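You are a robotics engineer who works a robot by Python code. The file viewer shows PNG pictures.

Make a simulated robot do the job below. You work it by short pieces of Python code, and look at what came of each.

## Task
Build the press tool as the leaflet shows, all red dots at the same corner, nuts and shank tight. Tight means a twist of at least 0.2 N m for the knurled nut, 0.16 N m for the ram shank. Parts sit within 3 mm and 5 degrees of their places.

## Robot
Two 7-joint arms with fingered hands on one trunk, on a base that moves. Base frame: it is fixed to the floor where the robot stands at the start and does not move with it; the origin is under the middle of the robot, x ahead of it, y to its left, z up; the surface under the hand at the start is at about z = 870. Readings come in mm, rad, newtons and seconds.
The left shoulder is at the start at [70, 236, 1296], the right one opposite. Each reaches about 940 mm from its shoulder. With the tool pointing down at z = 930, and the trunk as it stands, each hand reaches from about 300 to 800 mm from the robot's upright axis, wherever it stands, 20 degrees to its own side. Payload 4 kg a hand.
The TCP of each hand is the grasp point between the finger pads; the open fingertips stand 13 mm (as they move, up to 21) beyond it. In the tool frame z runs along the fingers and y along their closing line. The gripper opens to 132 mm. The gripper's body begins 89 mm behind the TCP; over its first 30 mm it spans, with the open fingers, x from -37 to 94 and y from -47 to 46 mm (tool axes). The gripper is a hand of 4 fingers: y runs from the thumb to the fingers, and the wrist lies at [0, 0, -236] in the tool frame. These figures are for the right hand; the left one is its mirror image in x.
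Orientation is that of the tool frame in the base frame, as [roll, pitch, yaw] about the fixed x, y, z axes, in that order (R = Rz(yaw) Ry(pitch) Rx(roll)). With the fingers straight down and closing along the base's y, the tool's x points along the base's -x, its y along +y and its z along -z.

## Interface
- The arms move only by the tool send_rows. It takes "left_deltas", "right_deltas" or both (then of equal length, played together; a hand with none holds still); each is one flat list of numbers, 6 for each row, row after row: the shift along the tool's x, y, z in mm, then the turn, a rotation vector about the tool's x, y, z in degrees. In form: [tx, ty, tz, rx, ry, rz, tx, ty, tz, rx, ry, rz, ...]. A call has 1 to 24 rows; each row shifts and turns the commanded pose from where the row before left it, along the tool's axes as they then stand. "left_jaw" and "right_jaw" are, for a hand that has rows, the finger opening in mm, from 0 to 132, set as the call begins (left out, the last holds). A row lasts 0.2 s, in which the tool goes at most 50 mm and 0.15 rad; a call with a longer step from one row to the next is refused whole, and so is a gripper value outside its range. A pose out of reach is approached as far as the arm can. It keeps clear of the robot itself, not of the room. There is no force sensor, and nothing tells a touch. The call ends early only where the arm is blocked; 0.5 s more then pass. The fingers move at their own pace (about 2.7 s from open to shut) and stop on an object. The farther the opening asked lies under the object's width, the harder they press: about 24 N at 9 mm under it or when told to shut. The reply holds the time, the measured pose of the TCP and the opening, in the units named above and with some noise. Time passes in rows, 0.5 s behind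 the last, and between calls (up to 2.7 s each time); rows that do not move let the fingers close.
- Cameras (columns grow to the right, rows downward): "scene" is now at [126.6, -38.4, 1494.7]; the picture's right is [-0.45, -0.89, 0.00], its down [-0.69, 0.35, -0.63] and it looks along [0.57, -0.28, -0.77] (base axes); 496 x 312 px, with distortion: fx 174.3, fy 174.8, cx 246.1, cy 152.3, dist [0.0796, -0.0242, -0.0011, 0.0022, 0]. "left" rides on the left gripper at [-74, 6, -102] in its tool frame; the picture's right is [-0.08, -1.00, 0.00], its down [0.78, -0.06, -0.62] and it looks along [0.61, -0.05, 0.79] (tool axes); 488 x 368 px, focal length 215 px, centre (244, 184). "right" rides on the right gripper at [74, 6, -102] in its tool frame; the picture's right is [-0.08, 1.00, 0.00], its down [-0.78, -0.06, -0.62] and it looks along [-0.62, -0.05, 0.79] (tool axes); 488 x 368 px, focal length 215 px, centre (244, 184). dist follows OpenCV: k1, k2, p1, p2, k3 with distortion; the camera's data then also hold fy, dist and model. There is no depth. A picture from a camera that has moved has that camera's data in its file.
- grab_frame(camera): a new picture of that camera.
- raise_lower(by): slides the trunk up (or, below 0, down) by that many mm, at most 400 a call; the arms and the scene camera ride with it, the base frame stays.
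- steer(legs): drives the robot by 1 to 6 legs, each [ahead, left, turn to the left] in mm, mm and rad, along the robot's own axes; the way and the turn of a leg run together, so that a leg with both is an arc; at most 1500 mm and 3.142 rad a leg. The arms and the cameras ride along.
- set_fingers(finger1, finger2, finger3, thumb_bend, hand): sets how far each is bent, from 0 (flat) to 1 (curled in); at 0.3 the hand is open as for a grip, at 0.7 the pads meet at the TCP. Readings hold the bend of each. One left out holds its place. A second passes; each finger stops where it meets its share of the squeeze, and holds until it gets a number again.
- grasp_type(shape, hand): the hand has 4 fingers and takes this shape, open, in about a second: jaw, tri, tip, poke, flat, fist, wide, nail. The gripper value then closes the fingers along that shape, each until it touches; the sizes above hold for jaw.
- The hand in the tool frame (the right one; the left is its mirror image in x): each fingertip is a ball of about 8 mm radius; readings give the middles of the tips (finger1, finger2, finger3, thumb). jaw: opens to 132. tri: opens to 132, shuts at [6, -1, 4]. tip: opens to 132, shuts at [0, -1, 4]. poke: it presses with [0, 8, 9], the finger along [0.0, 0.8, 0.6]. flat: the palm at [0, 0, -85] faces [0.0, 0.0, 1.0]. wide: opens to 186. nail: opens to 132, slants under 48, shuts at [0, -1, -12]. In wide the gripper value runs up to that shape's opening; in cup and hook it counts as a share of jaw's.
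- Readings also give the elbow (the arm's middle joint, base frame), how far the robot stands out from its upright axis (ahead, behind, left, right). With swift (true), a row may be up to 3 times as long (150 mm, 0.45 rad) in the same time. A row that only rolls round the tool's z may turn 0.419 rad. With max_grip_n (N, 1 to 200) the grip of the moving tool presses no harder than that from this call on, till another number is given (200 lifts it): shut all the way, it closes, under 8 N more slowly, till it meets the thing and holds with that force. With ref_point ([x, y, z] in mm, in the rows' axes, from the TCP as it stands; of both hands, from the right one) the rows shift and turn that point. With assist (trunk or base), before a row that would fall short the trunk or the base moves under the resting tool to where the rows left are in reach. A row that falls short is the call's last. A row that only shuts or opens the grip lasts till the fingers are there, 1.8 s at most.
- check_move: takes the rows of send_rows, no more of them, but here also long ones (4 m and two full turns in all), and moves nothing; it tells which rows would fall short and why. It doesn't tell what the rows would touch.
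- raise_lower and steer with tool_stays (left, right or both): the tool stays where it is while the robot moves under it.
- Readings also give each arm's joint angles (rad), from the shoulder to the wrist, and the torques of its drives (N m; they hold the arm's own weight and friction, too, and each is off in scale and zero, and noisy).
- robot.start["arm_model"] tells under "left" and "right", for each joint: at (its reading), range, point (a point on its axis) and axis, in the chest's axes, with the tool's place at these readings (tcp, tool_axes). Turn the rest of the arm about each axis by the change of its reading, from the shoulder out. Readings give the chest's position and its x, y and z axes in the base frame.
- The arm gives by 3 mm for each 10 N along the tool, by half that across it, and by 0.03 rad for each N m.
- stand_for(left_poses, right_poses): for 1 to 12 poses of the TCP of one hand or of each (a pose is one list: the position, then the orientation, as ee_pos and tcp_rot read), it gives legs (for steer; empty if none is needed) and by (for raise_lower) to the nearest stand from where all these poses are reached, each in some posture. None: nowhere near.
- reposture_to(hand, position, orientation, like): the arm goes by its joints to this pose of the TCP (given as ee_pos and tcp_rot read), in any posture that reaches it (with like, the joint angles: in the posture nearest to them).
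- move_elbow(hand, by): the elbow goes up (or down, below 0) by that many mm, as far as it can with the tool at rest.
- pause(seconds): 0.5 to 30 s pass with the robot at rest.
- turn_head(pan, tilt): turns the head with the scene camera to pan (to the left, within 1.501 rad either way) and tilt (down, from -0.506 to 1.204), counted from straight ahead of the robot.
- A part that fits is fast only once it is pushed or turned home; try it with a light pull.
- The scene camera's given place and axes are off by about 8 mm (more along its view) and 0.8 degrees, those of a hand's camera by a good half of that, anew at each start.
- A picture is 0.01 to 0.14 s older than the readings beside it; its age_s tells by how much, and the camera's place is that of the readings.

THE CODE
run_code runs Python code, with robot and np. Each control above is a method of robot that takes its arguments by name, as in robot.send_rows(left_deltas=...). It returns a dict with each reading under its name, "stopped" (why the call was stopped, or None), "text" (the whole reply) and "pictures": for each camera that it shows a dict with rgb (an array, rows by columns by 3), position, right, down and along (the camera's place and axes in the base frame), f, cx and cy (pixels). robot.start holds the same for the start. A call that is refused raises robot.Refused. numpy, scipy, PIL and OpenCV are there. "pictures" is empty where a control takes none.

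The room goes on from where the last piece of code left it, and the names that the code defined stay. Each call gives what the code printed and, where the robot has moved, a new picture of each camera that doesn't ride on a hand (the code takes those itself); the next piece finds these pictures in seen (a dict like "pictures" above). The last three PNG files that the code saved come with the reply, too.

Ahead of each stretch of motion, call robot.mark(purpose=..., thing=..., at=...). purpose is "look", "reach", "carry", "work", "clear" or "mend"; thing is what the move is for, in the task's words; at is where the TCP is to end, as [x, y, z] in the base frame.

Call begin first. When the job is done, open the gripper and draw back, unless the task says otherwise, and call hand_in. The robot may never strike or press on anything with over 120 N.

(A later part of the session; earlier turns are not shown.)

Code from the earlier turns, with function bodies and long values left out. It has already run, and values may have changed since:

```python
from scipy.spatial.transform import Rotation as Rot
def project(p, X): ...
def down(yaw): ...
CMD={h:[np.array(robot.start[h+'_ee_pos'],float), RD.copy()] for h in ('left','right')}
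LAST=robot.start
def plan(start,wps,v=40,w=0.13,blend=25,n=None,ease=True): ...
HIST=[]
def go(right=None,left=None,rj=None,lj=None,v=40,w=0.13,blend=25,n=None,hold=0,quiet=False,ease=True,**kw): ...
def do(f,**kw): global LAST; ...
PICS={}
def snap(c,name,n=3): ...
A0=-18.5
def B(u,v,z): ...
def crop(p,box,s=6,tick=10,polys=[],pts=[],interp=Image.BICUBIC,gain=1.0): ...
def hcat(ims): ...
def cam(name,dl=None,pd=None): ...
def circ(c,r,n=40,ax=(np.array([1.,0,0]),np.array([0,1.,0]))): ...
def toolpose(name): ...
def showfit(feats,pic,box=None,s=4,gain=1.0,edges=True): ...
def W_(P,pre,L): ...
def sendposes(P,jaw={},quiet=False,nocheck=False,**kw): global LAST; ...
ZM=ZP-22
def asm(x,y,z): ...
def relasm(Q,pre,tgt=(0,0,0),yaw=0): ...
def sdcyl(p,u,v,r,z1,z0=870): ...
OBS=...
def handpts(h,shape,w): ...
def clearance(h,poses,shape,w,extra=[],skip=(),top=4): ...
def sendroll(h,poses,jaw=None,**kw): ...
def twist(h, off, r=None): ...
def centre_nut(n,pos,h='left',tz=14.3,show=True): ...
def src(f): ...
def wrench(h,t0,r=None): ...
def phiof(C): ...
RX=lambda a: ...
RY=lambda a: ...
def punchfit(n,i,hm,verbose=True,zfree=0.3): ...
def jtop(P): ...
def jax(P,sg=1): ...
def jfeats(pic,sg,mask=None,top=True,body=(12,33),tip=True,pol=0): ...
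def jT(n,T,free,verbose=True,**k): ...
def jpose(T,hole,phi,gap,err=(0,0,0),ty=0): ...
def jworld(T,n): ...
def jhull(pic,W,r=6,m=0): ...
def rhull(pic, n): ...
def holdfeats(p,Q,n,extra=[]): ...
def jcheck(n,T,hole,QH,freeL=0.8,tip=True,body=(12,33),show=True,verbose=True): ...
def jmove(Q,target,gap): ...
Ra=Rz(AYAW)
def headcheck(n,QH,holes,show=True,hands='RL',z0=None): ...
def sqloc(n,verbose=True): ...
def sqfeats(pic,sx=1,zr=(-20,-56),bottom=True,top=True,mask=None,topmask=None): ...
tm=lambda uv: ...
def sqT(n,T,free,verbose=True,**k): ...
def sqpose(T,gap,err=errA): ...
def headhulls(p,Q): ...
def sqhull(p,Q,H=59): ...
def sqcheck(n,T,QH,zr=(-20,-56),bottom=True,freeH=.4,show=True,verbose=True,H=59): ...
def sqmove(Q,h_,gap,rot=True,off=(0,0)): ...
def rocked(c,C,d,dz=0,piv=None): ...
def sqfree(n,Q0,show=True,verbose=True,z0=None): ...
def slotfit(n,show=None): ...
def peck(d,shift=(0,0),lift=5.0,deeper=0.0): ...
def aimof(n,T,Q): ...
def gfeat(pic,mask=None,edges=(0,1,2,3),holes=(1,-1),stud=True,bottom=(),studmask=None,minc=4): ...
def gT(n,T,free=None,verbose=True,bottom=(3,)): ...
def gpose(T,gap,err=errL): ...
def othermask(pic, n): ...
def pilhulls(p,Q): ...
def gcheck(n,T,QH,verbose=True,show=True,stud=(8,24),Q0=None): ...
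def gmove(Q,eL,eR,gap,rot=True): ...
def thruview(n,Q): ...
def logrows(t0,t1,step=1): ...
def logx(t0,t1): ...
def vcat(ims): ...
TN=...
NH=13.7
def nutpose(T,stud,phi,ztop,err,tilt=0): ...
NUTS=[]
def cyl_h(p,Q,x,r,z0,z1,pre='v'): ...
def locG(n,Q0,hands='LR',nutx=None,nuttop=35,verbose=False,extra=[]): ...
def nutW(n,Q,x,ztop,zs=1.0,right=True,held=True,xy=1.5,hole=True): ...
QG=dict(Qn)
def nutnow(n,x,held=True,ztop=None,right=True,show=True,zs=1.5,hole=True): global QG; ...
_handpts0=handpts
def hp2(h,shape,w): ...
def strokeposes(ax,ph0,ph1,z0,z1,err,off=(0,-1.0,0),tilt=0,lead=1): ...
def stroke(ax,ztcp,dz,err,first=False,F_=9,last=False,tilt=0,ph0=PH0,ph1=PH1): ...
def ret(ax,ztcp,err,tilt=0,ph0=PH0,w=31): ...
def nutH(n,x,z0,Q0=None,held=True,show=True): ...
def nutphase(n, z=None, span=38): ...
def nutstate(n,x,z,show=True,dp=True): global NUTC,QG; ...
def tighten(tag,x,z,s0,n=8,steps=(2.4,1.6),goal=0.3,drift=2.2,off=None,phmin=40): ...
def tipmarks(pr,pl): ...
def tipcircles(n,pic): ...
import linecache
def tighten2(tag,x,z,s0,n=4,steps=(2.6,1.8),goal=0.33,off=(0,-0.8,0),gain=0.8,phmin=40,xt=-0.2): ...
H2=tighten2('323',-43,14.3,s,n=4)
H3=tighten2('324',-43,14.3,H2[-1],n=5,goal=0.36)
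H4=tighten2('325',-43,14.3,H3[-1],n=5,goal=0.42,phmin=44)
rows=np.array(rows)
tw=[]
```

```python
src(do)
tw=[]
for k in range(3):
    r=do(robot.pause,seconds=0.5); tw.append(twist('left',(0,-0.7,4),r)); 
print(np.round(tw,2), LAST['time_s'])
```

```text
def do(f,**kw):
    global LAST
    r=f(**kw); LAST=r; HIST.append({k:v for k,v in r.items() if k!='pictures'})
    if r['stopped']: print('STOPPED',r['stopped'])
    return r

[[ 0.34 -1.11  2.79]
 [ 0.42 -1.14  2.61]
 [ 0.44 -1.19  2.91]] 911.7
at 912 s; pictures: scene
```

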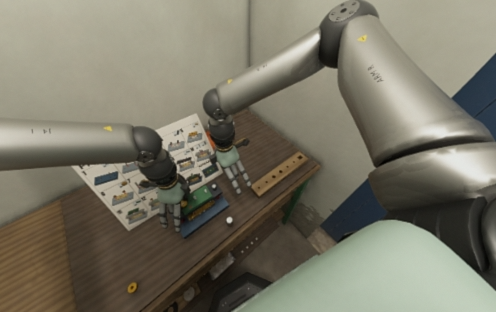

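```python
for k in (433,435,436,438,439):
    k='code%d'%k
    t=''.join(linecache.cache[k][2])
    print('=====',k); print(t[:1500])
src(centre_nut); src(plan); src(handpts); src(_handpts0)
for r in HIST[456:470]:
    print(r['time_s'],(Ra.T@(np.array(r['left_ee_pos'])-asm(0,0,0))).round(1),np.round(r['left_joint angles'],2))
```

```text
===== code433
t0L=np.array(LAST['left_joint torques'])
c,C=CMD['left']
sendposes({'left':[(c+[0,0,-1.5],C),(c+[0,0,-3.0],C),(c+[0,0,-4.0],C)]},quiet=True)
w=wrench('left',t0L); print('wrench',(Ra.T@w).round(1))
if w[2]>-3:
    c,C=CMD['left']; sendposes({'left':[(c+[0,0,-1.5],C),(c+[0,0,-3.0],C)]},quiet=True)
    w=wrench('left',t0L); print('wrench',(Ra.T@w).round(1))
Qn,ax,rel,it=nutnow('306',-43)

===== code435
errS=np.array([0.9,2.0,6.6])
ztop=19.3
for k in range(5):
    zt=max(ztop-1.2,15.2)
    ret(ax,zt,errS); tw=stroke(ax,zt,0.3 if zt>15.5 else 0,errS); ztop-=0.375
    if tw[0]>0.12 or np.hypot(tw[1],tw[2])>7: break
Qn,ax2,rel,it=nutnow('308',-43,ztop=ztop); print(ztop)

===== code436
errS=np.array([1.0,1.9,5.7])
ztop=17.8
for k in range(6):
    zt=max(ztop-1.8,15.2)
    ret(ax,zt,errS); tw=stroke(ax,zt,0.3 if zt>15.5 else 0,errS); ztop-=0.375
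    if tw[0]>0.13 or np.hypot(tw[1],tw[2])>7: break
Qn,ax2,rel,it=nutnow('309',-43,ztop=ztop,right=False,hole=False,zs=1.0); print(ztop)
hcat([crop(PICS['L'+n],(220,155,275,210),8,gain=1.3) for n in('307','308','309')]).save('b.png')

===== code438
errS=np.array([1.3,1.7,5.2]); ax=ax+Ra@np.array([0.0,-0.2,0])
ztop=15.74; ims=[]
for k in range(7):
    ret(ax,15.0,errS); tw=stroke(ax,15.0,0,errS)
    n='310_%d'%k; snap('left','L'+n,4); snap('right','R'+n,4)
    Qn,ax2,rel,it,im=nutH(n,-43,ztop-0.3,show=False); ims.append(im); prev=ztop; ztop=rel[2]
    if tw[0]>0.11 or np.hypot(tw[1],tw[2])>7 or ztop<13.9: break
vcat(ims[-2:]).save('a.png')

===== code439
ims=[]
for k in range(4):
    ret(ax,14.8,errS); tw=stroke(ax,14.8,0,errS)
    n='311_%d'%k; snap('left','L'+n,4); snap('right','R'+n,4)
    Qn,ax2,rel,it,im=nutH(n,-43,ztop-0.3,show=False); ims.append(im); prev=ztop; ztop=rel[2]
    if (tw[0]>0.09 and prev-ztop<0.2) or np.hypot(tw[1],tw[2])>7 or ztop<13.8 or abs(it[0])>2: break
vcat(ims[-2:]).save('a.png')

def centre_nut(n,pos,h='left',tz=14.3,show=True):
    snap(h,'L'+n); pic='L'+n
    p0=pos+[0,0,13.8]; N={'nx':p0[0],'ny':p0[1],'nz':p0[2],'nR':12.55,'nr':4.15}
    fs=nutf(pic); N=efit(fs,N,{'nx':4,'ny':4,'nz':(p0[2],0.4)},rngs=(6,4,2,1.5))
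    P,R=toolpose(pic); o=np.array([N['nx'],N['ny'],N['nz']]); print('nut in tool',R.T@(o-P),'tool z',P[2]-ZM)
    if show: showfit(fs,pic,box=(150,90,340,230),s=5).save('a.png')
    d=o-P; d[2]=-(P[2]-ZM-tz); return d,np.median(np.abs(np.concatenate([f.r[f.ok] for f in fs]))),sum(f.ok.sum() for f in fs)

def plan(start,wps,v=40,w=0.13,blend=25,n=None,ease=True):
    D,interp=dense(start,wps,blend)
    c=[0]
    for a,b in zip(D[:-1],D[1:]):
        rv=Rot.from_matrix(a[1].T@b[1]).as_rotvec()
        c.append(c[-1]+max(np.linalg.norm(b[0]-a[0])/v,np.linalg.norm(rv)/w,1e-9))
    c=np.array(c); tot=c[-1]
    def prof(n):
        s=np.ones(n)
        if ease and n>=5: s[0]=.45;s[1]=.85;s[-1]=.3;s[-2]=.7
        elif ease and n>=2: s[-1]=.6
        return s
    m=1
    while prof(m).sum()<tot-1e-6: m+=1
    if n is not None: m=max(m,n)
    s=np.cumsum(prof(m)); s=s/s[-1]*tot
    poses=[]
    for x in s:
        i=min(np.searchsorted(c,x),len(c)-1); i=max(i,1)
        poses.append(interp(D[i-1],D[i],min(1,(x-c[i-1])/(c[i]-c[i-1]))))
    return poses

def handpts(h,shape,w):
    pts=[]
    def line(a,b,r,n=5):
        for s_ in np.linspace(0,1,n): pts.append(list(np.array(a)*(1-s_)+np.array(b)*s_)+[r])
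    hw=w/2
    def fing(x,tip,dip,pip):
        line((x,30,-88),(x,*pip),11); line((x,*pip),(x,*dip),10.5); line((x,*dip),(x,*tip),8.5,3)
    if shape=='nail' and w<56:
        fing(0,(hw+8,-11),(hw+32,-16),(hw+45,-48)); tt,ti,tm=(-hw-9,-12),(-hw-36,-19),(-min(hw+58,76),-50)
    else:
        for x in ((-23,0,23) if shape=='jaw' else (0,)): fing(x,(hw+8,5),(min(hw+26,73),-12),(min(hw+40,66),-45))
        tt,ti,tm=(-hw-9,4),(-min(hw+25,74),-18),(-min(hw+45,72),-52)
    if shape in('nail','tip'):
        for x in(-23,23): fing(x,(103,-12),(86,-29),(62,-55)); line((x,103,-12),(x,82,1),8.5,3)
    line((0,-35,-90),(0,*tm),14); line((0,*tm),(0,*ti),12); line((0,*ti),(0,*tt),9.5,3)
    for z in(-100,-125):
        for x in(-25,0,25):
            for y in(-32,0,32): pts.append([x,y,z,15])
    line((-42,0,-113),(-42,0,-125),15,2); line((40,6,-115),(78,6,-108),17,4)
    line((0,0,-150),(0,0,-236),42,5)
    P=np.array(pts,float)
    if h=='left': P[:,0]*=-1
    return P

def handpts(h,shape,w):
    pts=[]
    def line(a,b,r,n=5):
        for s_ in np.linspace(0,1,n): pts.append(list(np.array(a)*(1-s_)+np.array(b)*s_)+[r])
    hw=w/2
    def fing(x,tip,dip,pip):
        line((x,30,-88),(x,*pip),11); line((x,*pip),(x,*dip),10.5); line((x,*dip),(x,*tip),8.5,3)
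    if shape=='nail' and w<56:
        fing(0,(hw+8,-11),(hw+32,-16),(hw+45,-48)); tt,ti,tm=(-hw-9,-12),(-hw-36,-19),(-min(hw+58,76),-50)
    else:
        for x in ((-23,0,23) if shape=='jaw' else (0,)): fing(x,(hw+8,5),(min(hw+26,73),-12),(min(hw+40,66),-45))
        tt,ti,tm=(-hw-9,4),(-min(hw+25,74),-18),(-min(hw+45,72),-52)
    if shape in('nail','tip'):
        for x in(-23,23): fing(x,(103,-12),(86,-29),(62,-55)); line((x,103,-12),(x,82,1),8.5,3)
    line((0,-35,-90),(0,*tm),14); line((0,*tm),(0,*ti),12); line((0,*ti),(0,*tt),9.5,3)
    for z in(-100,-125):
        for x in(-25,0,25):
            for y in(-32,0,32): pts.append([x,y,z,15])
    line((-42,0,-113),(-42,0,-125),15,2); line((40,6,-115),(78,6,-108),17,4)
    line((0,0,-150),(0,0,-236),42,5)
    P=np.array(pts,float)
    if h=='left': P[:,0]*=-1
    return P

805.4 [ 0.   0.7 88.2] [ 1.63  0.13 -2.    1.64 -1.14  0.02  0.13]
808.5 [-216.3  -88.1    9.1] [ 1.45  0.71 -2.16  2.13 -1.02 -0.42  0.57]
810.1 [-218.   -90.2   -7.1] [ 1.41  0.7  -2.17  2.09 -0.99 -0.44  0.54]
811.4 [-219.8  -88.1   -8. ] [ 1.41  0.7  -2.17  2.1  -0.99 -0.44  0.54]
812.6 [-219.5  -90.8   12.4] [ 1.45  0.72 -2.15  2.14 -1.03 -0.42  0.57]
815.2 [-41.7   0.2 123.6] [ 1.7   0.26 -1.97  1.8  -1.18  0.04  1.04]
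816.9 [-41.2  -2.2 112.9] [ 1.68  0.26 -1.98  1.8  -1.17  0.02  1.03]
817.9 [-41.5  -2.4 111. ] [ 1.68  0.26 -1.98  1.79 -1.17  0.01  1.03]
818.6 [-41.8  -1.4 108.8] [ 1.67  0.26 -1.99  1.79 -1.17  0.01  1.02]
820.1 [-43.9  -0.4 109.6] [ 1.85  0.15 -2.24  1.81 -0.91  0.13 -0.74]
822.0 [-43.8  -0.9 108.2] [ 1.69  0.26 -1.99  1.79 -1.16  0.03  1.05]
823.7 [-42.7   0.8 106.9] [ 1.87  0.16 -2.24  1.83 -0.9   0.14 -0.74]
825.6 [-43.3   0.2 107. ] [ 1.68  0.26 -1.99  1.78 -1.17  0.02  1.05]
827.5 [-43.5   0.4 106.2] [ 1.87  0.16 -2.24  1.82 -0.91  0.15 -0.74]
at 912 s; pictures: none, as the robot has not moved
```

```python
print(NUTS)
NUTS.append((-43,14.6))
OBS['topnutL']=lambda p:sdcyl(p,547,55,12.8,1008)
n2=B(459,293,ZM); errN=np.array([1.0,2.8,6.5])
c,C=CMD['left']; Rn=down(A0+128)
hovN=(n2+[0,0,14.3+16]-errN,Rn)
wps=[(c+[0,0,34],C),(B(515,170,1025),down(A0+80)),(hovN[0]+[0,0,35],Rn),hovN]
poses=[(c,C),(c+[0,0,1.5],C)]+plan((c+[0,0,1.5],C),wps,v=38,w=0.14,blend=22); poses+=[hovN]
clearance('left',[(p+np.array([1.3,1.7,5.4]),R) for p,R in poses[1:]],'tip',34,top=5,skip=('hstudL',))
cr,Cr=CMD['right']; pr=cr+B(0,-86,0)-B(0,0,0)
PR=plan(CMD['right'],[(pr,Cr)],v=14); print(len(poses),len(PR)); clearance('right',PR,'tip',60,top=3)
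for ph in (146,38):
    R=down(A0+ph); p=asm(43,0,89.6+15); print(ph); clearance('left',[(p,R)],'tip',31,skip=('greenP','hstudR','holder'),top=3)
    a=handpts('left','tip',31); b=handpts('right','tip',60); A=p+a[:,:3]@R.T; Bq=pr+b[:,:3]@Cr.T
    print('   hands',(np.linalg.norm(A[:,None]-Bq[None],axis=2)-a[:,3][:,None]-b[:,3][None]).min().round())
```

```text
[]
   clr greenP 2 at row 0 part [0, -26, 4]
   clr topnutL 3 at row 0 part [0, -26, 4]
   clr nut2 7 at row 15 part [0, 25, 5]
   clr pilL 8 at row 0 part [0, 25, 5]
   clr cstud 13 at row 0 part [0, -26, 4]
18 8
   clr holder 64 at row 0 part [0, 38, 5]
   clr pilR 69 at row 0 part [0, 38, 5]
   clr sprR 83 at row 0 part [0, 38, 5]
146
   clr pilR 4 at row 0 part [0, 24, 5]
   clr cstud 12 at row 0 part [0, -32, -7]
   clr sprR 31 at row 0 part [0, 24, 5]
   hands 64.0
38
   clr pilR 4 at row 0 part [0, -24, 4]
   clr topnutL 12 at row 0 part [-23, 82, 1]
   clr cstud 13 at row 0 part [0, 32, -4]
   hands 77.0
at 912 s; pictures: none, as the robot has not moved
```

```python
robot.mark(purpose='reach',thing='knurled nut',at=[float(x) for x in n2+[0,0,14.3]])
PR2=[CMD['right']]*2+plan(CMD['right'],[(pr,Cr)],n=12)
sendposes({'left':poses,'right':[tuple(x) for x in PR2]},{'left':34})
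d,res_,cnt=centre_nut('326',n2); print(d,res_,cnt,LAST['left_gripper_width'])
snap('right','R326',4)
crop(PICS['R326'],(150,150,340,330),5,gain=1.3).save('b.png')
```

```text
left t=917.1 pos [530.7 129.4 912.8] err [ 3.4 -0.   7.2] roterr [ 0.13  0.32 -0.15] w 33.1 q [ 1.48  0.93 -2.19  2.17 -1.   -0.42  0.43] tau [12.61, 0.56, 6.33, 2.95, 0.0, 0.09, 0.15]
right t=917.1 pos [ 450.3 -386.5 1027.5] err [ 0.7 -3.  -0.5] roterr [-0.08  0.3   0.21] w 59.3 q [ 1.83  0.65 -2.19  1.77 -1.09  0.12 -0.68] tau [16.2, -2.04, 10.48, -0.92, -0.01, -0.04, -0.01]
nx=528.21(0.09) ny=133.86(0.18) nz=895.91(0.30)
  med|r| {'L326': 0.16}
nut in tool [-5.78  2.32 15.32] tool z 29.46183413051358
[ -4.16   4.7  -15.16] 0.1558702994966918 90 33.1
at 917 s; pictures: scene, a.png, b.png
```

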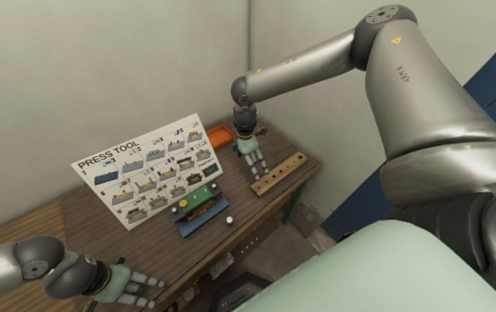

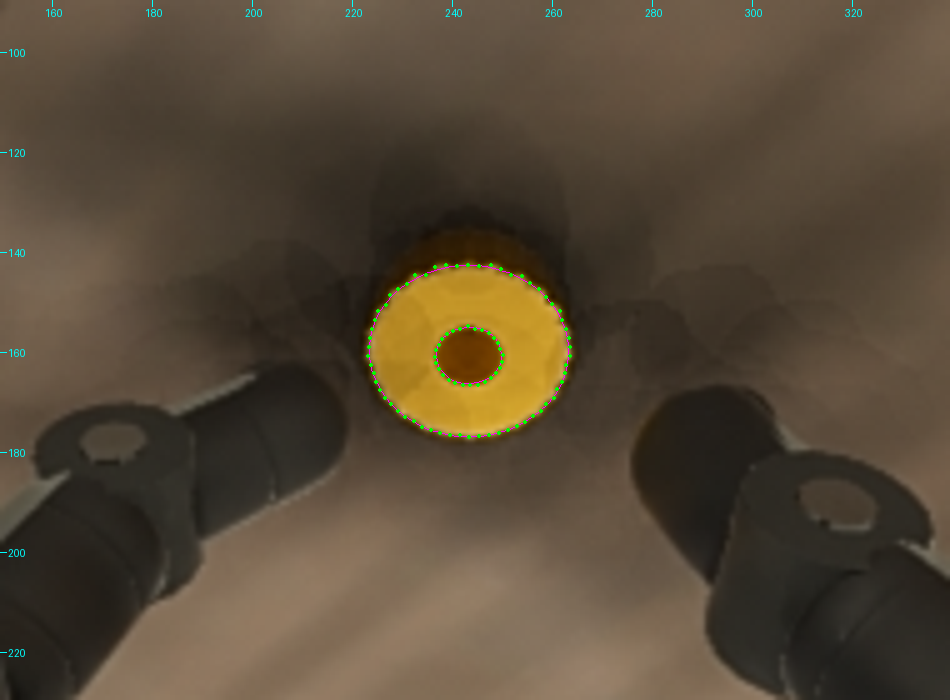

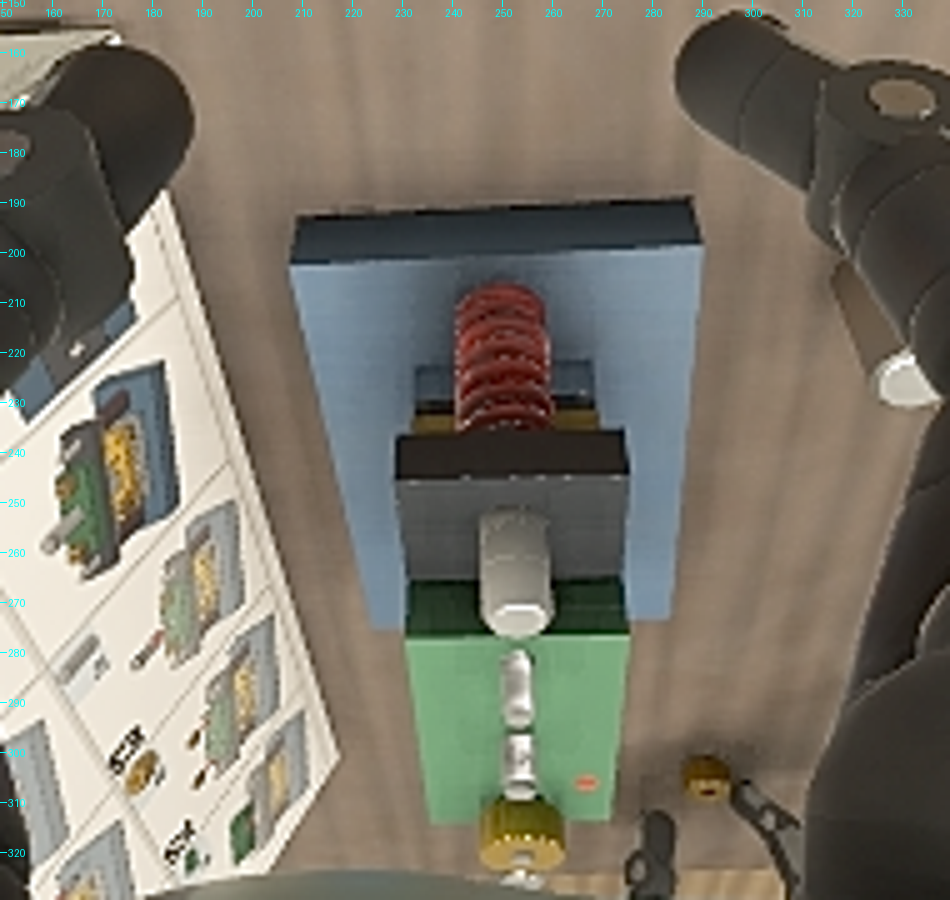

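```python
n2=np.array([528.21,133.86,ZM])
c,C=CMD['left']; t0L=np.array(LAST['left_joint torques'])
tg=c+d+C@np.array([0,0.7,0])
go(left=[(np.r_[tg[:2],c[2]-5],C),(tg,C)],lj=33,v=7,blend=4,hold=1)
print('wrench',wrench('left',t0L).round(1))
d2,res_,cnt=centre_nut('327',n2)
p,R=toolpose('L327'); it=R.T@np.array([d2[0],d2[1],0]); print(it,d2)
```

```text
left t=918.0 pos [526.1 133.6 897.3] err [ 3.7 -0.3  6.9] roterr [ 0.13  0.32 -0.15] w 32.4 q [ 1.4   0.94 -2.15  2.15 -1.   -0.45  0.39] tau [11.96, 2.07, 5.62, 3.56, 0.1, 0.11, 0.08]
wrench [-0.8  2.5  2.2]
nx=528.69(0.11) ny=134.45(0.20) nz=895.36(0.27)
  med|r| {'L327': 0.2}
nut in tool [-0.26 -0.9  -0.84] tool z 12.775119093872945
[-0.25 -0.9  -0.  ] [0.77 0.54 1.52]
at 918 s; pictures: scene, a.png
```

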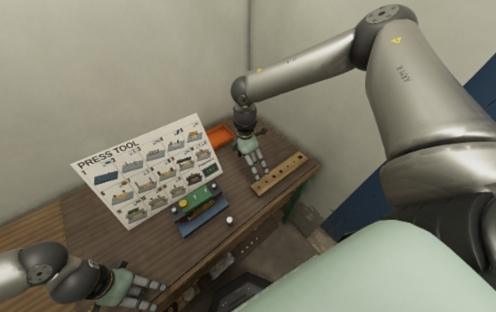

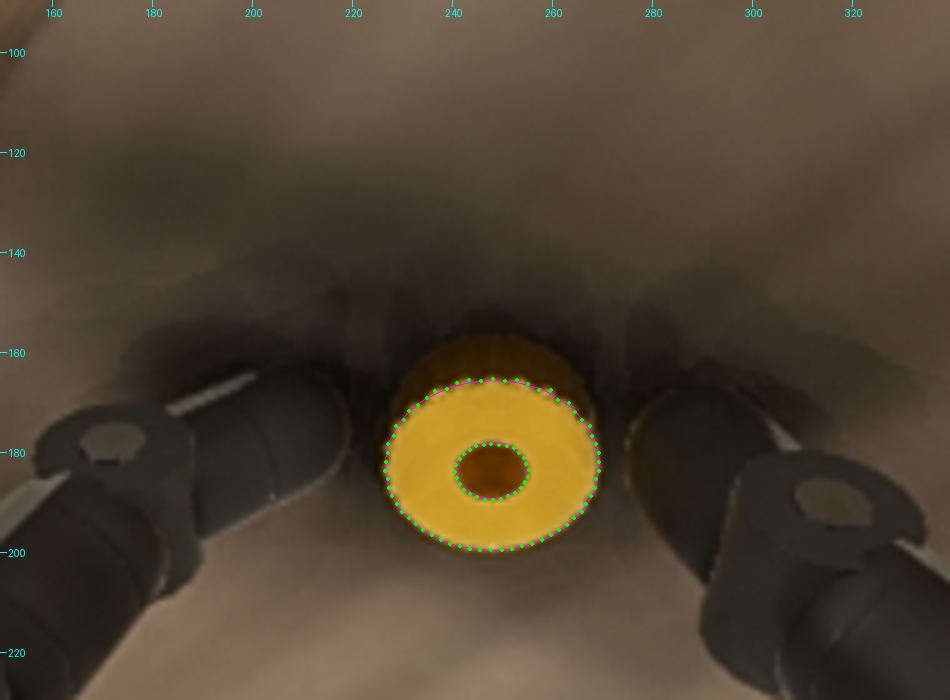

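```python
c,C=CMD['left']; c=c+[0,0,0.4]
sendposes({'left':[(c,C)]*4},{'left':16},max_grip_n=8,quiet=True)
ft=np.array(LAST['left_fingertips']); print(LAST['left_gripper_width'],ft[1],ft[3])
OBS.pop('nut2',None)
TN.update(nx=0.2,ny=-1.2,nz=-0.3)
stR=W_(QG,'h',(43.06,0,31.4)); errL=np.array([1.8,2.0,6.6])
hv=nutpose(TN,stR,144,stR[2]+6+NH,errL)
wps=[(c+[0,0,25],C),(B(480,255,995),C),(B(530,130,1046),down(A0+137)),(hv[0]+[0,0,13],hv[1]),hv]
poses=[(c+[0,0,4],C)]+plan((c+[0,0,4],C),wps,v=34,blend=20); poses+=[hv]
clearance('left',[(p+errL,R) for p,R in poses],'tip',24,extra=[[0,0,7,12.6]],top=5)
if ft[1,1]-ft[3,1]>30:
    robot.mark(purpose='carry',thing='knurled nut',at=[float(x) for x in asm(43,0,109)])
    sendposes({'left':poses})
    snap('left','L328',6); snap('right','R328',6)
    Qn,fs=locG('328',QG,nutx=43,nuttop=38,verbose=True)
    o,fn=nutW('328',Qn,43,35.6,zs=2)
    st=W_(Qn,'h',(43.06,0,31.4)); p,R=toolpose('L328')
    print('holder',[x.round(2) for x in relasm(Qn,'h')],'green',[x.round(2) for x in relasm(Qn,'v')])
    print('nut bottom - stud top',(Ra.T@(o-[0,0,NH]-st)).round(2),'in tool',(R.T@(o-p)).round(2))
    hcat([showfit(fs+fn,'L328',(120,20,380,300),3,gain=1.3),showfit(fs+fn,'R328',(195,175,305,335),5,gain=1.3)]).save('a.png')
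```

```text
21.6 [-0.2 16.8  4.5] [ -0.5 -18.8   2.5]
   clr hstudR 0 at row 15 part [0, 0, 7]
   clr pilR 14 at row 15 part [0, 20, 5]
   clr greenP 16 at row 15 part [0, 0, 7]
   clr hstudL 19 at row 11 part [0, 0, 7]
   clr cstud 19 at row 12 part [0, 0, 7]
left t=923.0 pos [ 509.7 -204.3 1028. ] err [3.1 1.8 5.8] roterr [ 0.11  0.04 -0.39] w 21.7 q [ 1.67  0.03 -1.93  1.54 -1.22  0.11  1.08] tau [19.41, 1.64, 9.11, -0.64, 0.24, -0.03, 0.18]
hx=522.62(0.26) hy=-161.97(0.30) hz=977.90(0.19) ha=-0.11(0.16) hb=0.08(0.17) hc=-0.53(0.15) vx=522.77(0.26) vy=-161.87(0.32) vz=993.56(0.26) va=0.17(0.21) vb=0.15(0.20) vc=-1.16(0.18)
  L328 [-0.49 -0.31  0.62] [-0.06 -0.02  0.38]
  R328 [ 0.79 -0.92  0.36] [0.   0.01 0.05]
  med|r| {'L328': 0.22, 'R328': 0.16}
holder [array([-0.44, -0.18, 74.15]), array([-0.23,  0.03, -0.79])] green [array([-0.58, -0.07, 89.81]), array([-0.28,  0.11, -1.18])]
nut bottom - stud top [1.42 4.22 5.06] in tool [ 1.17 -1.17 -0.22]
at 923 s; pictures: scene, a.png
```

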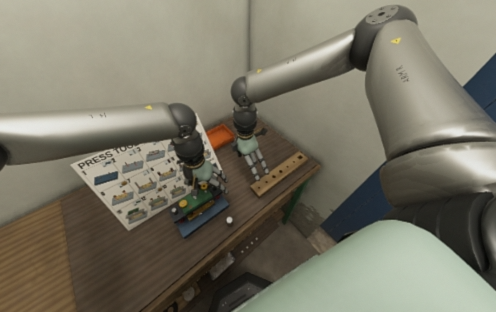

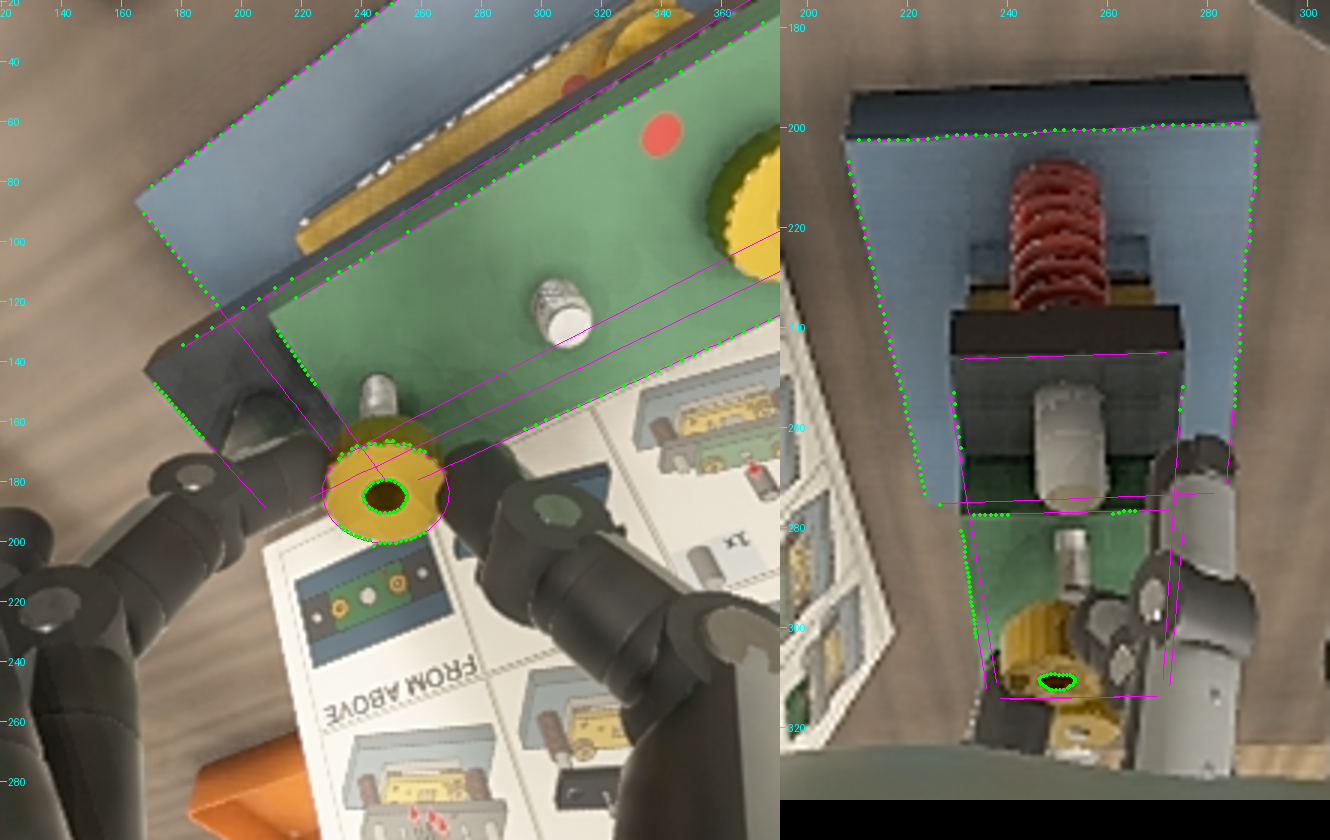

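```python
QG=dict(Qn)
c,C=CMD['left']; t0L=np.array(LAST['left_joint torques']); p1=c+Ra@np.array([-1.4,-4.1,-3.0])
go(left=[(p1,C)],v=3.0,hold=1,quiet=True)
Qn,ax,rel,it=nutnow('329',43,ztop=31.5)
def studfit(n,Q,x,r=4.0,h=15.9):
    b=W_(Q,'h',(np.sign(x)*43.06,0,0)); b[2]=W_(Q,'v',(x,0,0))[2]; return b
print('wrench',(Ra.T@wrench('left',t0L)).round(1))
ims=[]
for pic,box in (('L329',(215,140,285,210)),('R329',(225,265,285,325))):
    cm=cam(pic); ims.append(crop(PICS[pic],box,10 if pic[0]=='L' else 12,gain=1.3,polys=[project(cm,circ(ax+[0,0,z_],4.0,24)) for z_ in (0,15.9)]+[project(cm,circ(ax+Ra@rel-[0,0,NH],12.5,36))]))
hcat(ims).save('b.png')
```

```text
329 holder [-0.4 -0.1 74.2] nut top [-0.97  0.55 31.49] in tool [ 1.1 -1.2 -0.3] TCP [-0.7 -1.1 31.2] phi 144 w 21.7 err [4.2 1.8 5.7]
wrench [-0.1  0.4 -0. ]
at 925 s; pictures: scene, a.png, b.png
```

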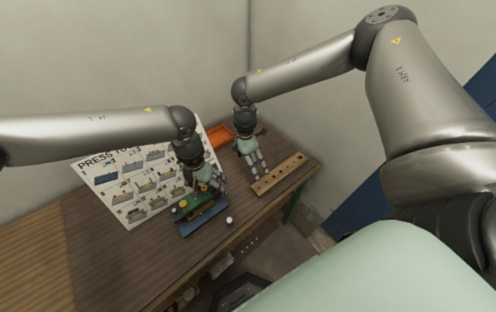

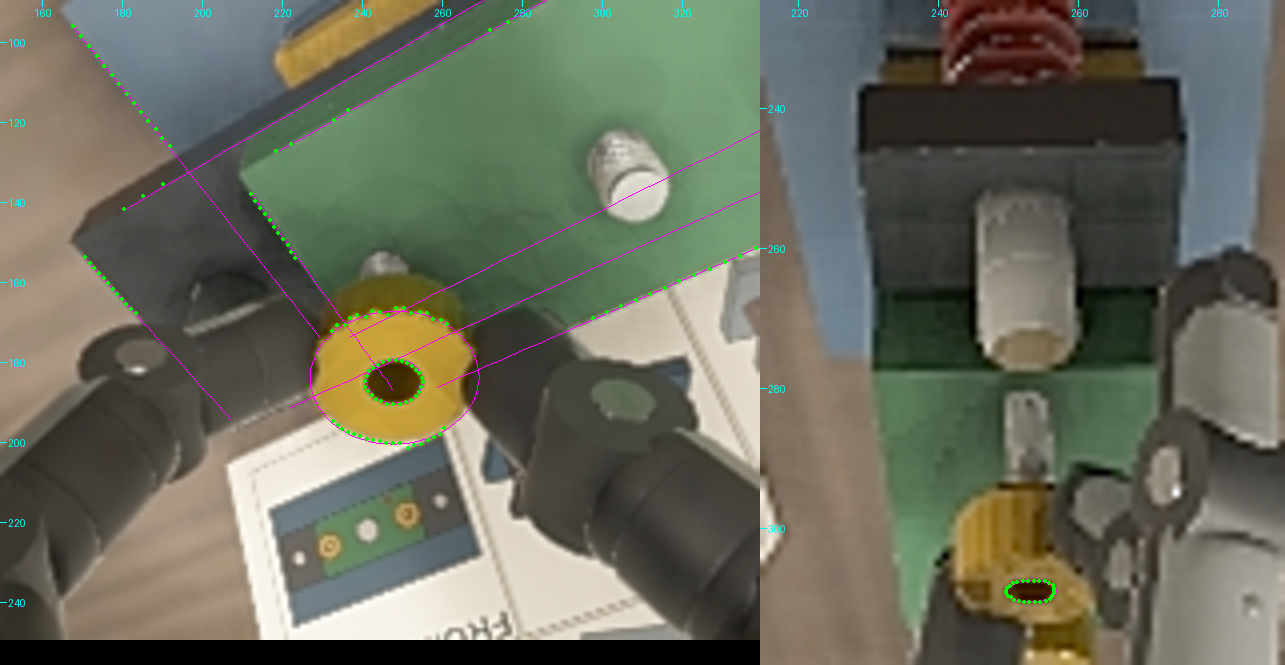

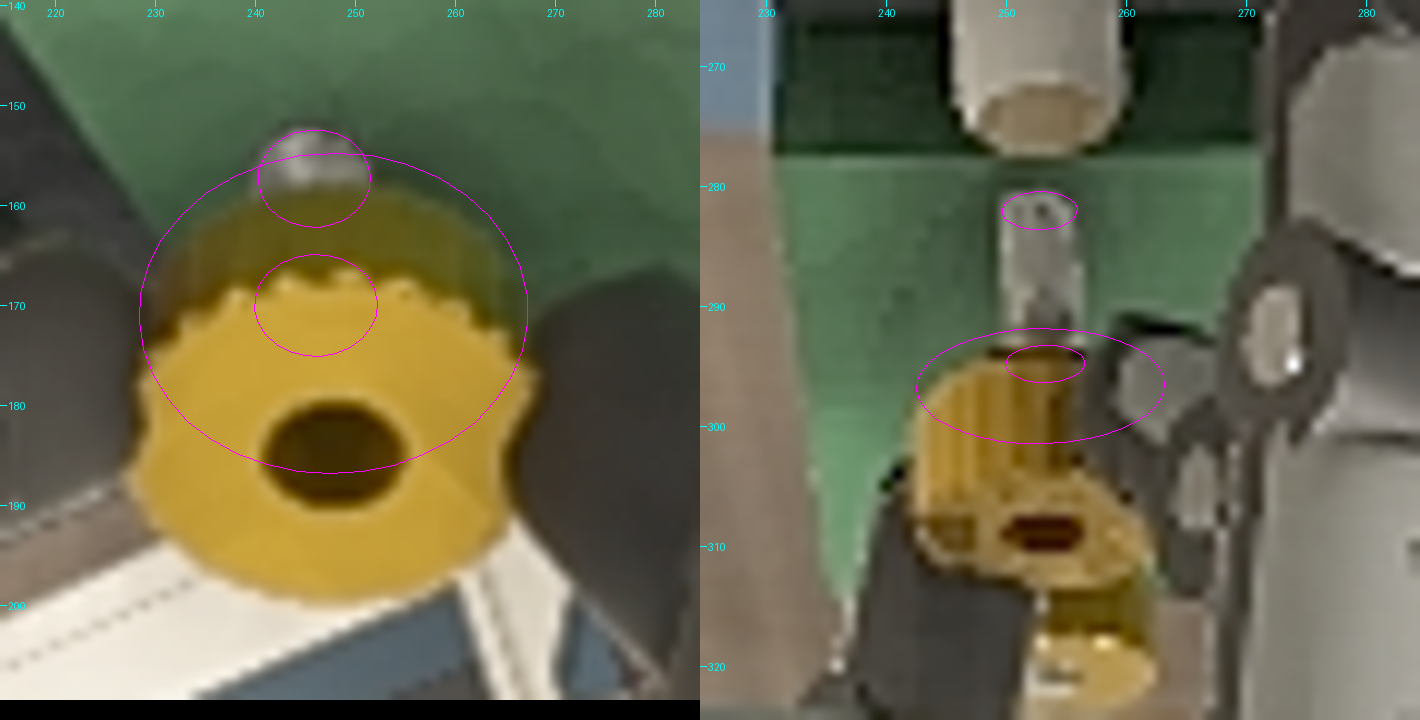

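```python
c,C=CMD['left']; t0L=np.array(LAST['left_joint torques']); p1=c+Ra@np.array([0.8,-0.5,0])
sendposes({'left':[(p1+[0,0,-0.5],C),(p1+[0,0,-2],C),(p1+[0,0,-4],C),(p1+[0,0,-6],C)]},quiet=True)
w=wrench('left',t0L); print('wrench',(Ra.T@w).round(1))
if w[2]>-4:
    c,C=CMD['left']; sendposes({'left':[(c+[0,0,-2],C),(c+[0,0,-4.2],C),(c+[0,0,-6.0],C)]},quiet=True)
    w=wrench('left',t0L); print('wrench',(Ra.T@w).round(1))
Qn,ax,rel,it=nutnow('330',43,ztop=20)
```

```text
wrench [-0.  -0.2 -0. ]
wrench [ 1.2  0.5 -1.5]
330 holder [-0.5 -0.2 74.2] nut top [ 0.19 -0.31 19.53] in tool [ 0.6 -1.2 -0.6] TCP [ 0.8 -1.5 18.9] phi 144 w 21.7 err [4.1 1.3 5.1]
at 927 s; pictures: scene, a.png
```

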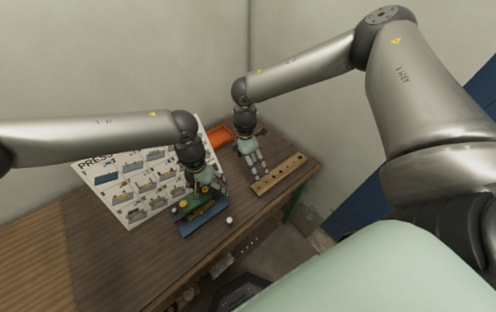

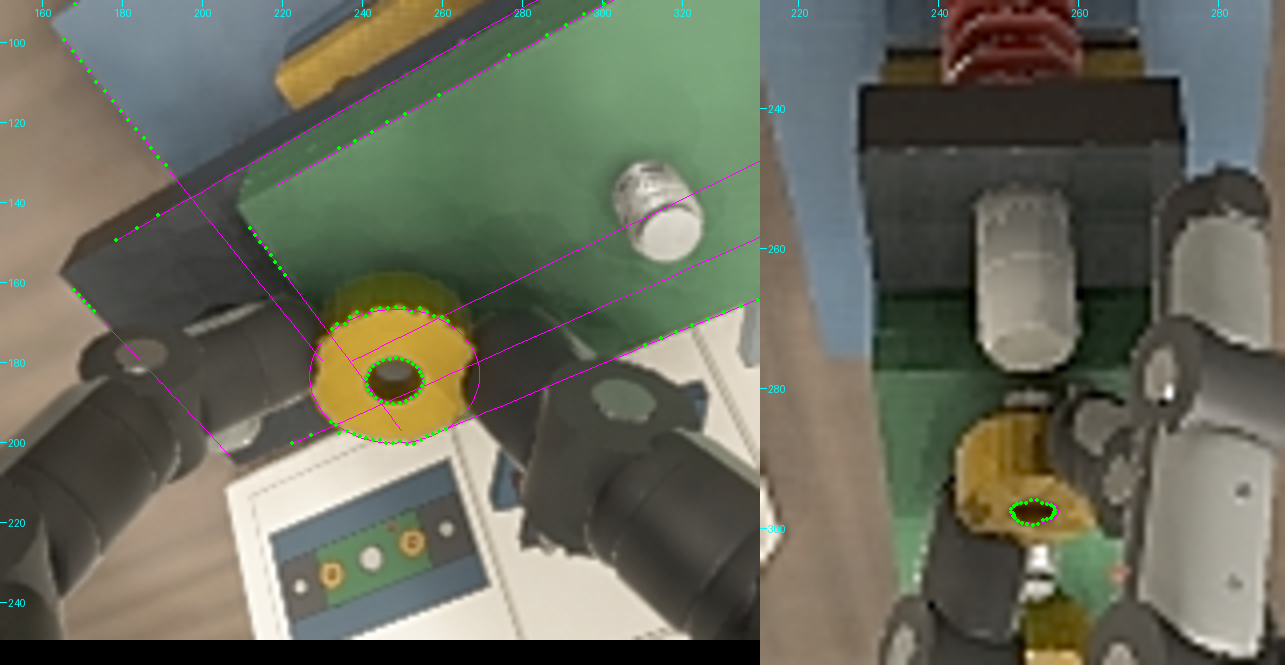

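```python
axR=ax.copy(); E0=np.array([4.1,1.3,5.1]); E1=np.array([2.0,1.7,5.3]); P0,P1=144,39
def errF(ph): k=(ph-P1)/(P0-P1); return E1+(E0-E1)*k
def strokeposes2(ax,ph0,ph1,z0,z1,off=(0.2,-1.0,0),tilt=0,lead=1):
    n=max(2,int(np.ceil(abs(ph1-ph0)/23.5+0.9))); s_=np.ones(n); s_[0]=0.6; s_[-1]=0.5; s_=np.r_[np.full(lead,0.004),np.cumsum(s_)/s_.sum()]
    out=[]
    for x in s_:
        ph=ph0+(ph1-ph0)*x; R=down(A0+ph)@RX(tilt); out.append((ax+[0,0,z0+(z1-z0)*x]-R@np.array(off,float)-errF(ph),R))
    return out
def stroke2(ax,ztcp,dz,first=False,F_=9):
    cur=phiof(CMD['left'][1])
    sendroll('left',strokeposes2(ax,cur,P1,ztcp,ztcp-dz,lead=0 if first else 1),jaw=15,max_grip_n=F_,quiet=True)
    tw=twist('left',(0,-1,5)); print('t %.1f twist %.2f F %.1f %.1f w %.1f'%(LAST['time_s'],*tw,LAST['left_gripper_width']))
    return tw
def ret2(ax,ztcp,w=31,ph=None):
    cur=phiof(CMD['left'][1])
    sendroll('left',strokeposes2(ax,cur,P0 if ph is None else ph,ztcp,ztcp),jaw=w,quiet=True)
robot.mark(purpose='work',thing='knurled nut',at=[float(x) for x in axR+[0,0,15]])
stroke2(axR,18.6,0.5,first=True)
snap('left','L331',4); snap('right','R331',4)
src_=None
def nutH2(n,x,z0,show=True):
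    Qn,ax,rel,it,im=nutH(n,x,z0,show=False)
    if show: hcat([im,crop(PICS['L'+n],(150,100,340,240),3,gain=1.3)]).save('a.png')
    return Qn,ax,rel,it
Qn,ax2,rel,it=nutH2('331',43,19.2)
```

```text
t 928.1 twist 0.10 F -2.7 1.2 w 20.5
331 holder [-0.1 -0.  74.2] nut top [ 0.14 -0.14 18.99] dp -2.98 in tool [ 1.  -0.6 -0.5] TCP [-1.   0.3 18.5] err [2.7 1.1 5.9]
at 928 s; pictures: scene, a.png
```

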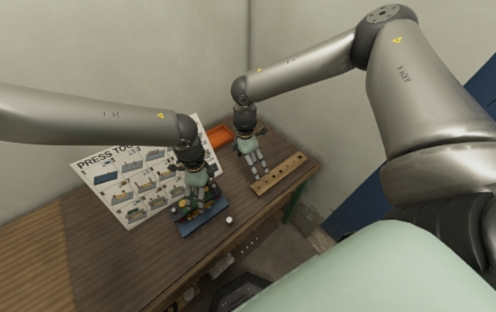

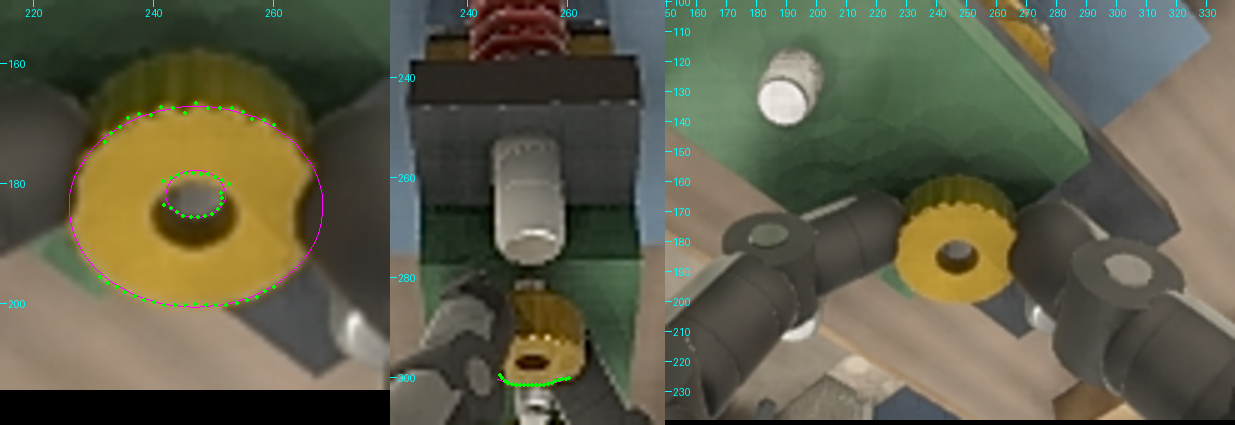

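```python
E1=np.array([2.5,1.3,5.8]); ztop=19.0
for k in range(6):
    zt=max(ztop-1.2,15.2)
    ret2(axR,zt); tw=stroke2(axR,zt,0.3 if zt>15.5 else 0); ztop-=0.35
    if tw[0]>0.2 or np.hypot(tw[1],tw[2])>7: break
snap('left','L332',4); snap('right','R332',4)
print(ztop); Qn,ax2,rel,it=nutH2('332',43,ztop)
```

```text
t 931.8 twist 0.04 F -4.1 0.5 w 19.5
t 935.6 twist 0.01 F -2.9 -0.9 w 18.6
t 939.4 twist 0.03 F -3.1 1.1 w 20.4
t 943.2 twist -0.05 F -2.4 2.7 w 19.9
t 947.1 twist 0.04 F -1.7 1.9 w 19.5
t 950.9 twist -0.09 F 0.7 -0.9 w 20.6
16.89999999999999
332 holder [-0.2  0.  74.2] nut top [ 0.05  0.07 17.31] dp -1.04 in tool [ 0.3 -0.9 -1.8] TCP [-0.8 -0.3 15.5] err [2.7 0.9 5.7]
at 951 s; pictures: scene, a.png
```

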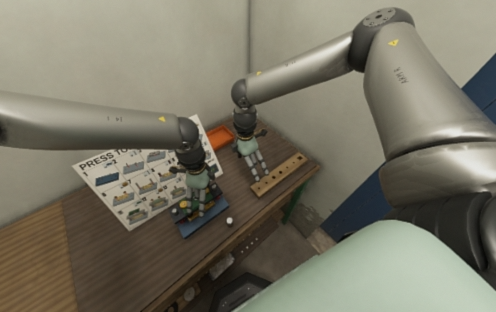

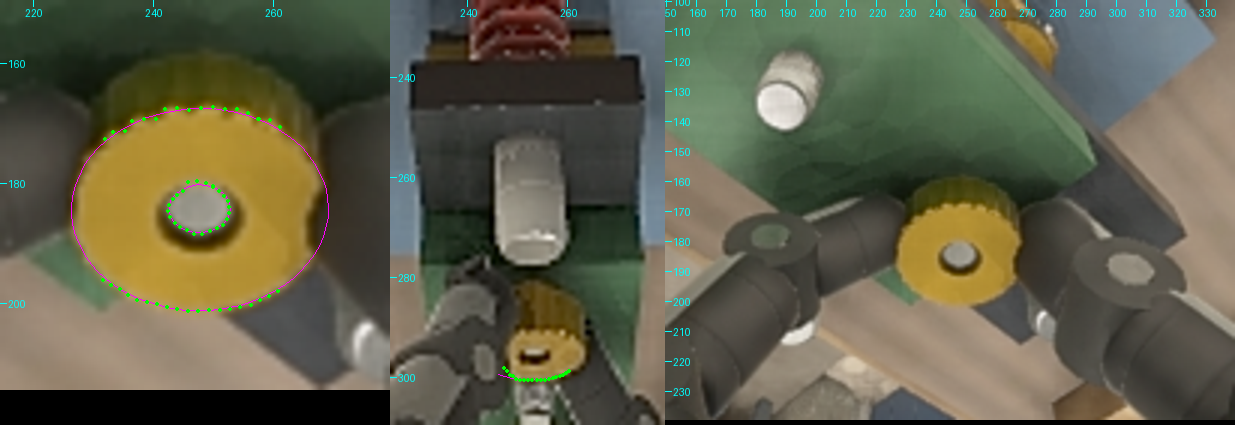

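```python
ztop=17.0
for k in range(6):
    zt=15.1
    ret2(axR,zt); tw=stroke2(axR,zt,0); ztop-=0.33
    if tw[0]>0.2 or np.hypot(tw[1],tw[2])>7: break
snap('left','L333',4); snap('right','R333',4)
print(ztop); Qn,ax2,rel,it=nutH2('333',43,ztop)
```

```text
t 954.7 twist -0.02 F -0.4 -0.3 w 20.8
t 958.5 twist 0.08 F 0.3 -0.7 w 20.3
t 962.3 twist 0.10 F 2.9 -1.5 w 21.1
t 966.2 twist 0.00 F 0.7 -0.1 w 19.5
t 970.0 twist 0.03 F 1.1 -0.8 w 21.3
t 973.9 twist -0.04 F 2.4 -1.7 w 21.3
15.020000000000005
333 holder [ 0.1 -0.3 74.2] nut top [-0.03 -0.1  15.56] dp 0.44 in tool [ 0.3 -1.5 -0.9] TCP [-1.4 -0.8 14.7] err [2.  1.4 5.5]
at 974 s; pictures: scene, a.png
```

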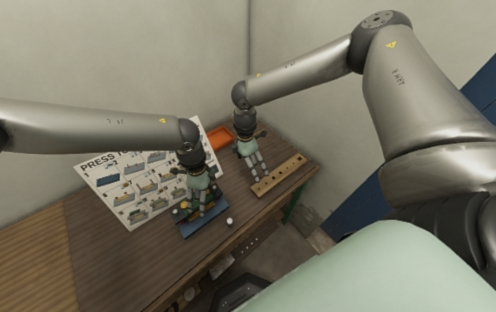

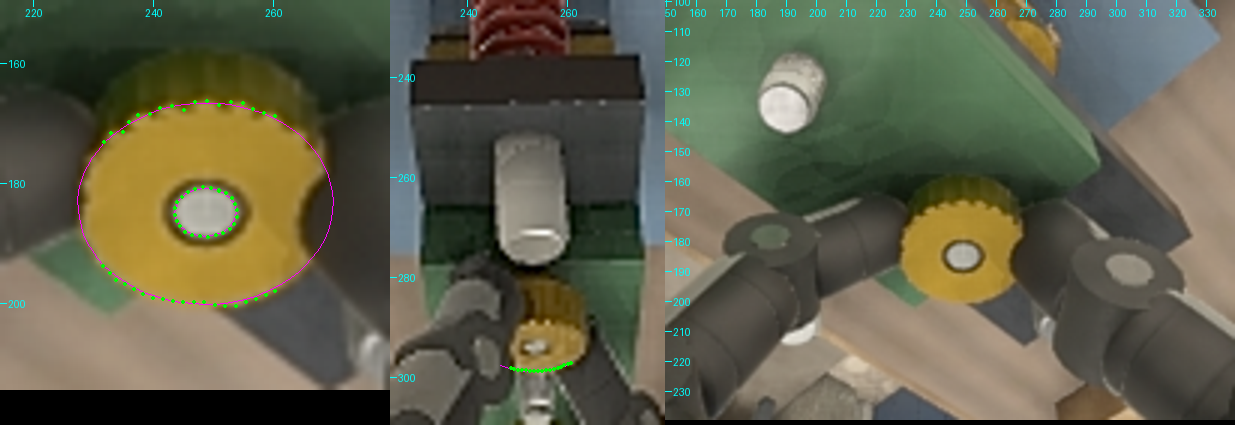

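```python
E1=np.array([2.2,1.2,5.6]); ztop=15.5; dps=[0.44]
for k in range(4):
    ret2(axR,15.0); tw=stroke2(axR,15.0,0)
    n='334_%d'%k; snap('left','L'+n,4); snap('right','R'+n,4)
    Qn,ax2,rel,it=nutH2(n,43,ztop-0.3); prev=ztop; ztop=rel[2]
    if tw[0]>0.13 or np.hypot(tw[1],tw[2])>7 or ztop<14.45 or abs(it[0])>2: break
```

```text
t 977.7 twist -0.02 F 1.0 -0.0 w 19.6
334_0 holder [ 0.2 -0.3 74.2] nut top [-0.03 -0.04 15.22] dp 0.62 in tool [ 0.2 -1.5 -0.4] TCP [-1.3 -0.8 14.8] err [1.7 1.1 5.6]
t 981.5 twist -0.01 F 3.4 -1.3 w 18.8
334_1 holder [ 0.1 -0.6 74.2] nut top [-0.03 -0.16 15.08] dp 0.92 in tool [ 0.2 -1.7 -0.1] TCP [-1.4 -1.1 15. ] err [1.2 1.5 5.7]
t 985.3 twist -0.04 F 2.3 -0.5 w 21.7
334_2 holder [ 0.1 -0.8 74.2] nut top [ 0.18 -0.22 14.73] dp 1.12 in tool [ 1.5 -1.2  0.4] TCP [-1.7  0.2 15.2] err [2.4 1.4 5.8]
t 989.2 twist 0.09 F 1.2 -0.9 w 21.5
334_3 holder [ 0.1 -0.6 74.2] nut top [ 0.07 -0.07 14.39] dp 1.32 in tool [ 0.  -1.5  1. ] TCP [-1.1 -1.  15.4] err [1.3 1.2 6.1]
at 989 s; pictures: scene, a.png
```

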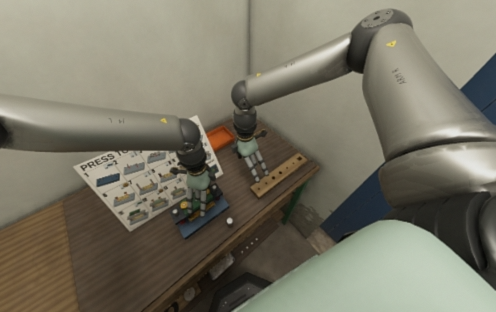

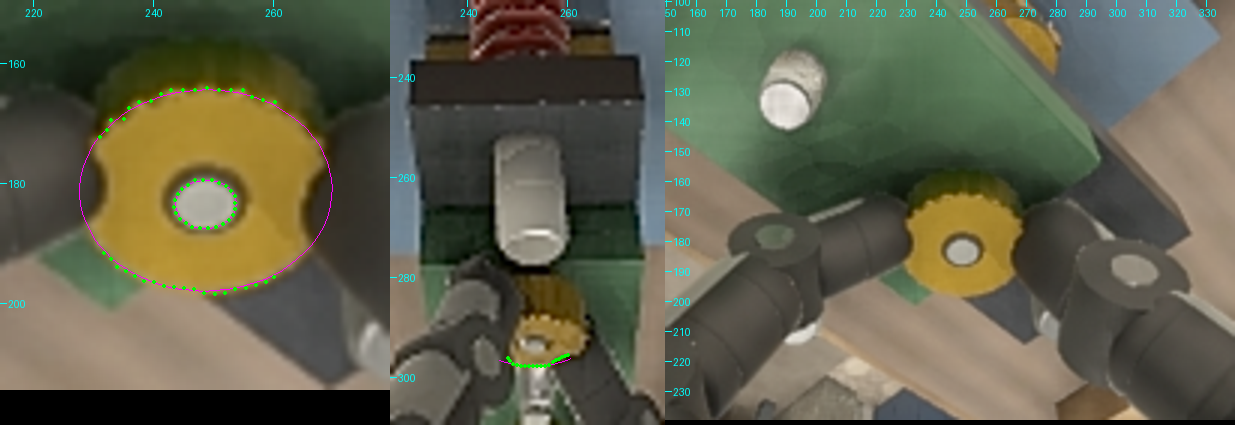

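```python
cur=phiof(CMD['left'][1])
ps=strokeposes2(axR,cur,138,15.0,15.0,off=(0,-0.9,0)); pt=(ps[-1][0]-[0,0,0.8],ps[-1][1])
sendroll('left',ps+[pt],jaw=31,quiet=True)
s=nutstate('335',43,14.3); p,R=toolpose('L335'); print('TCP',(Ra.T@(p-s['ax'])).round(2),'err',s['err'].round(1))
hcat([crop(PICS['L335'],(180,130,320,230),6,gain=1.5),crop(PICS['R335'],(215,255,295,330),8,gain=1.5)]).save('a.png')
```

```text
335 t 991.1 phi 138.0 twist 0.06 F 0.2 0.2 | phase -0.9 (11) | in tool [ 0.7 -4.   0.1] holder [ 0.1 -0.7] f [23.1  4.6] t [-24.5   2.7]
TCP [ 2.62 -3.57 14.43] err [0.1 0.  5.3]
at 991 s; pictures: scene, a.png
```

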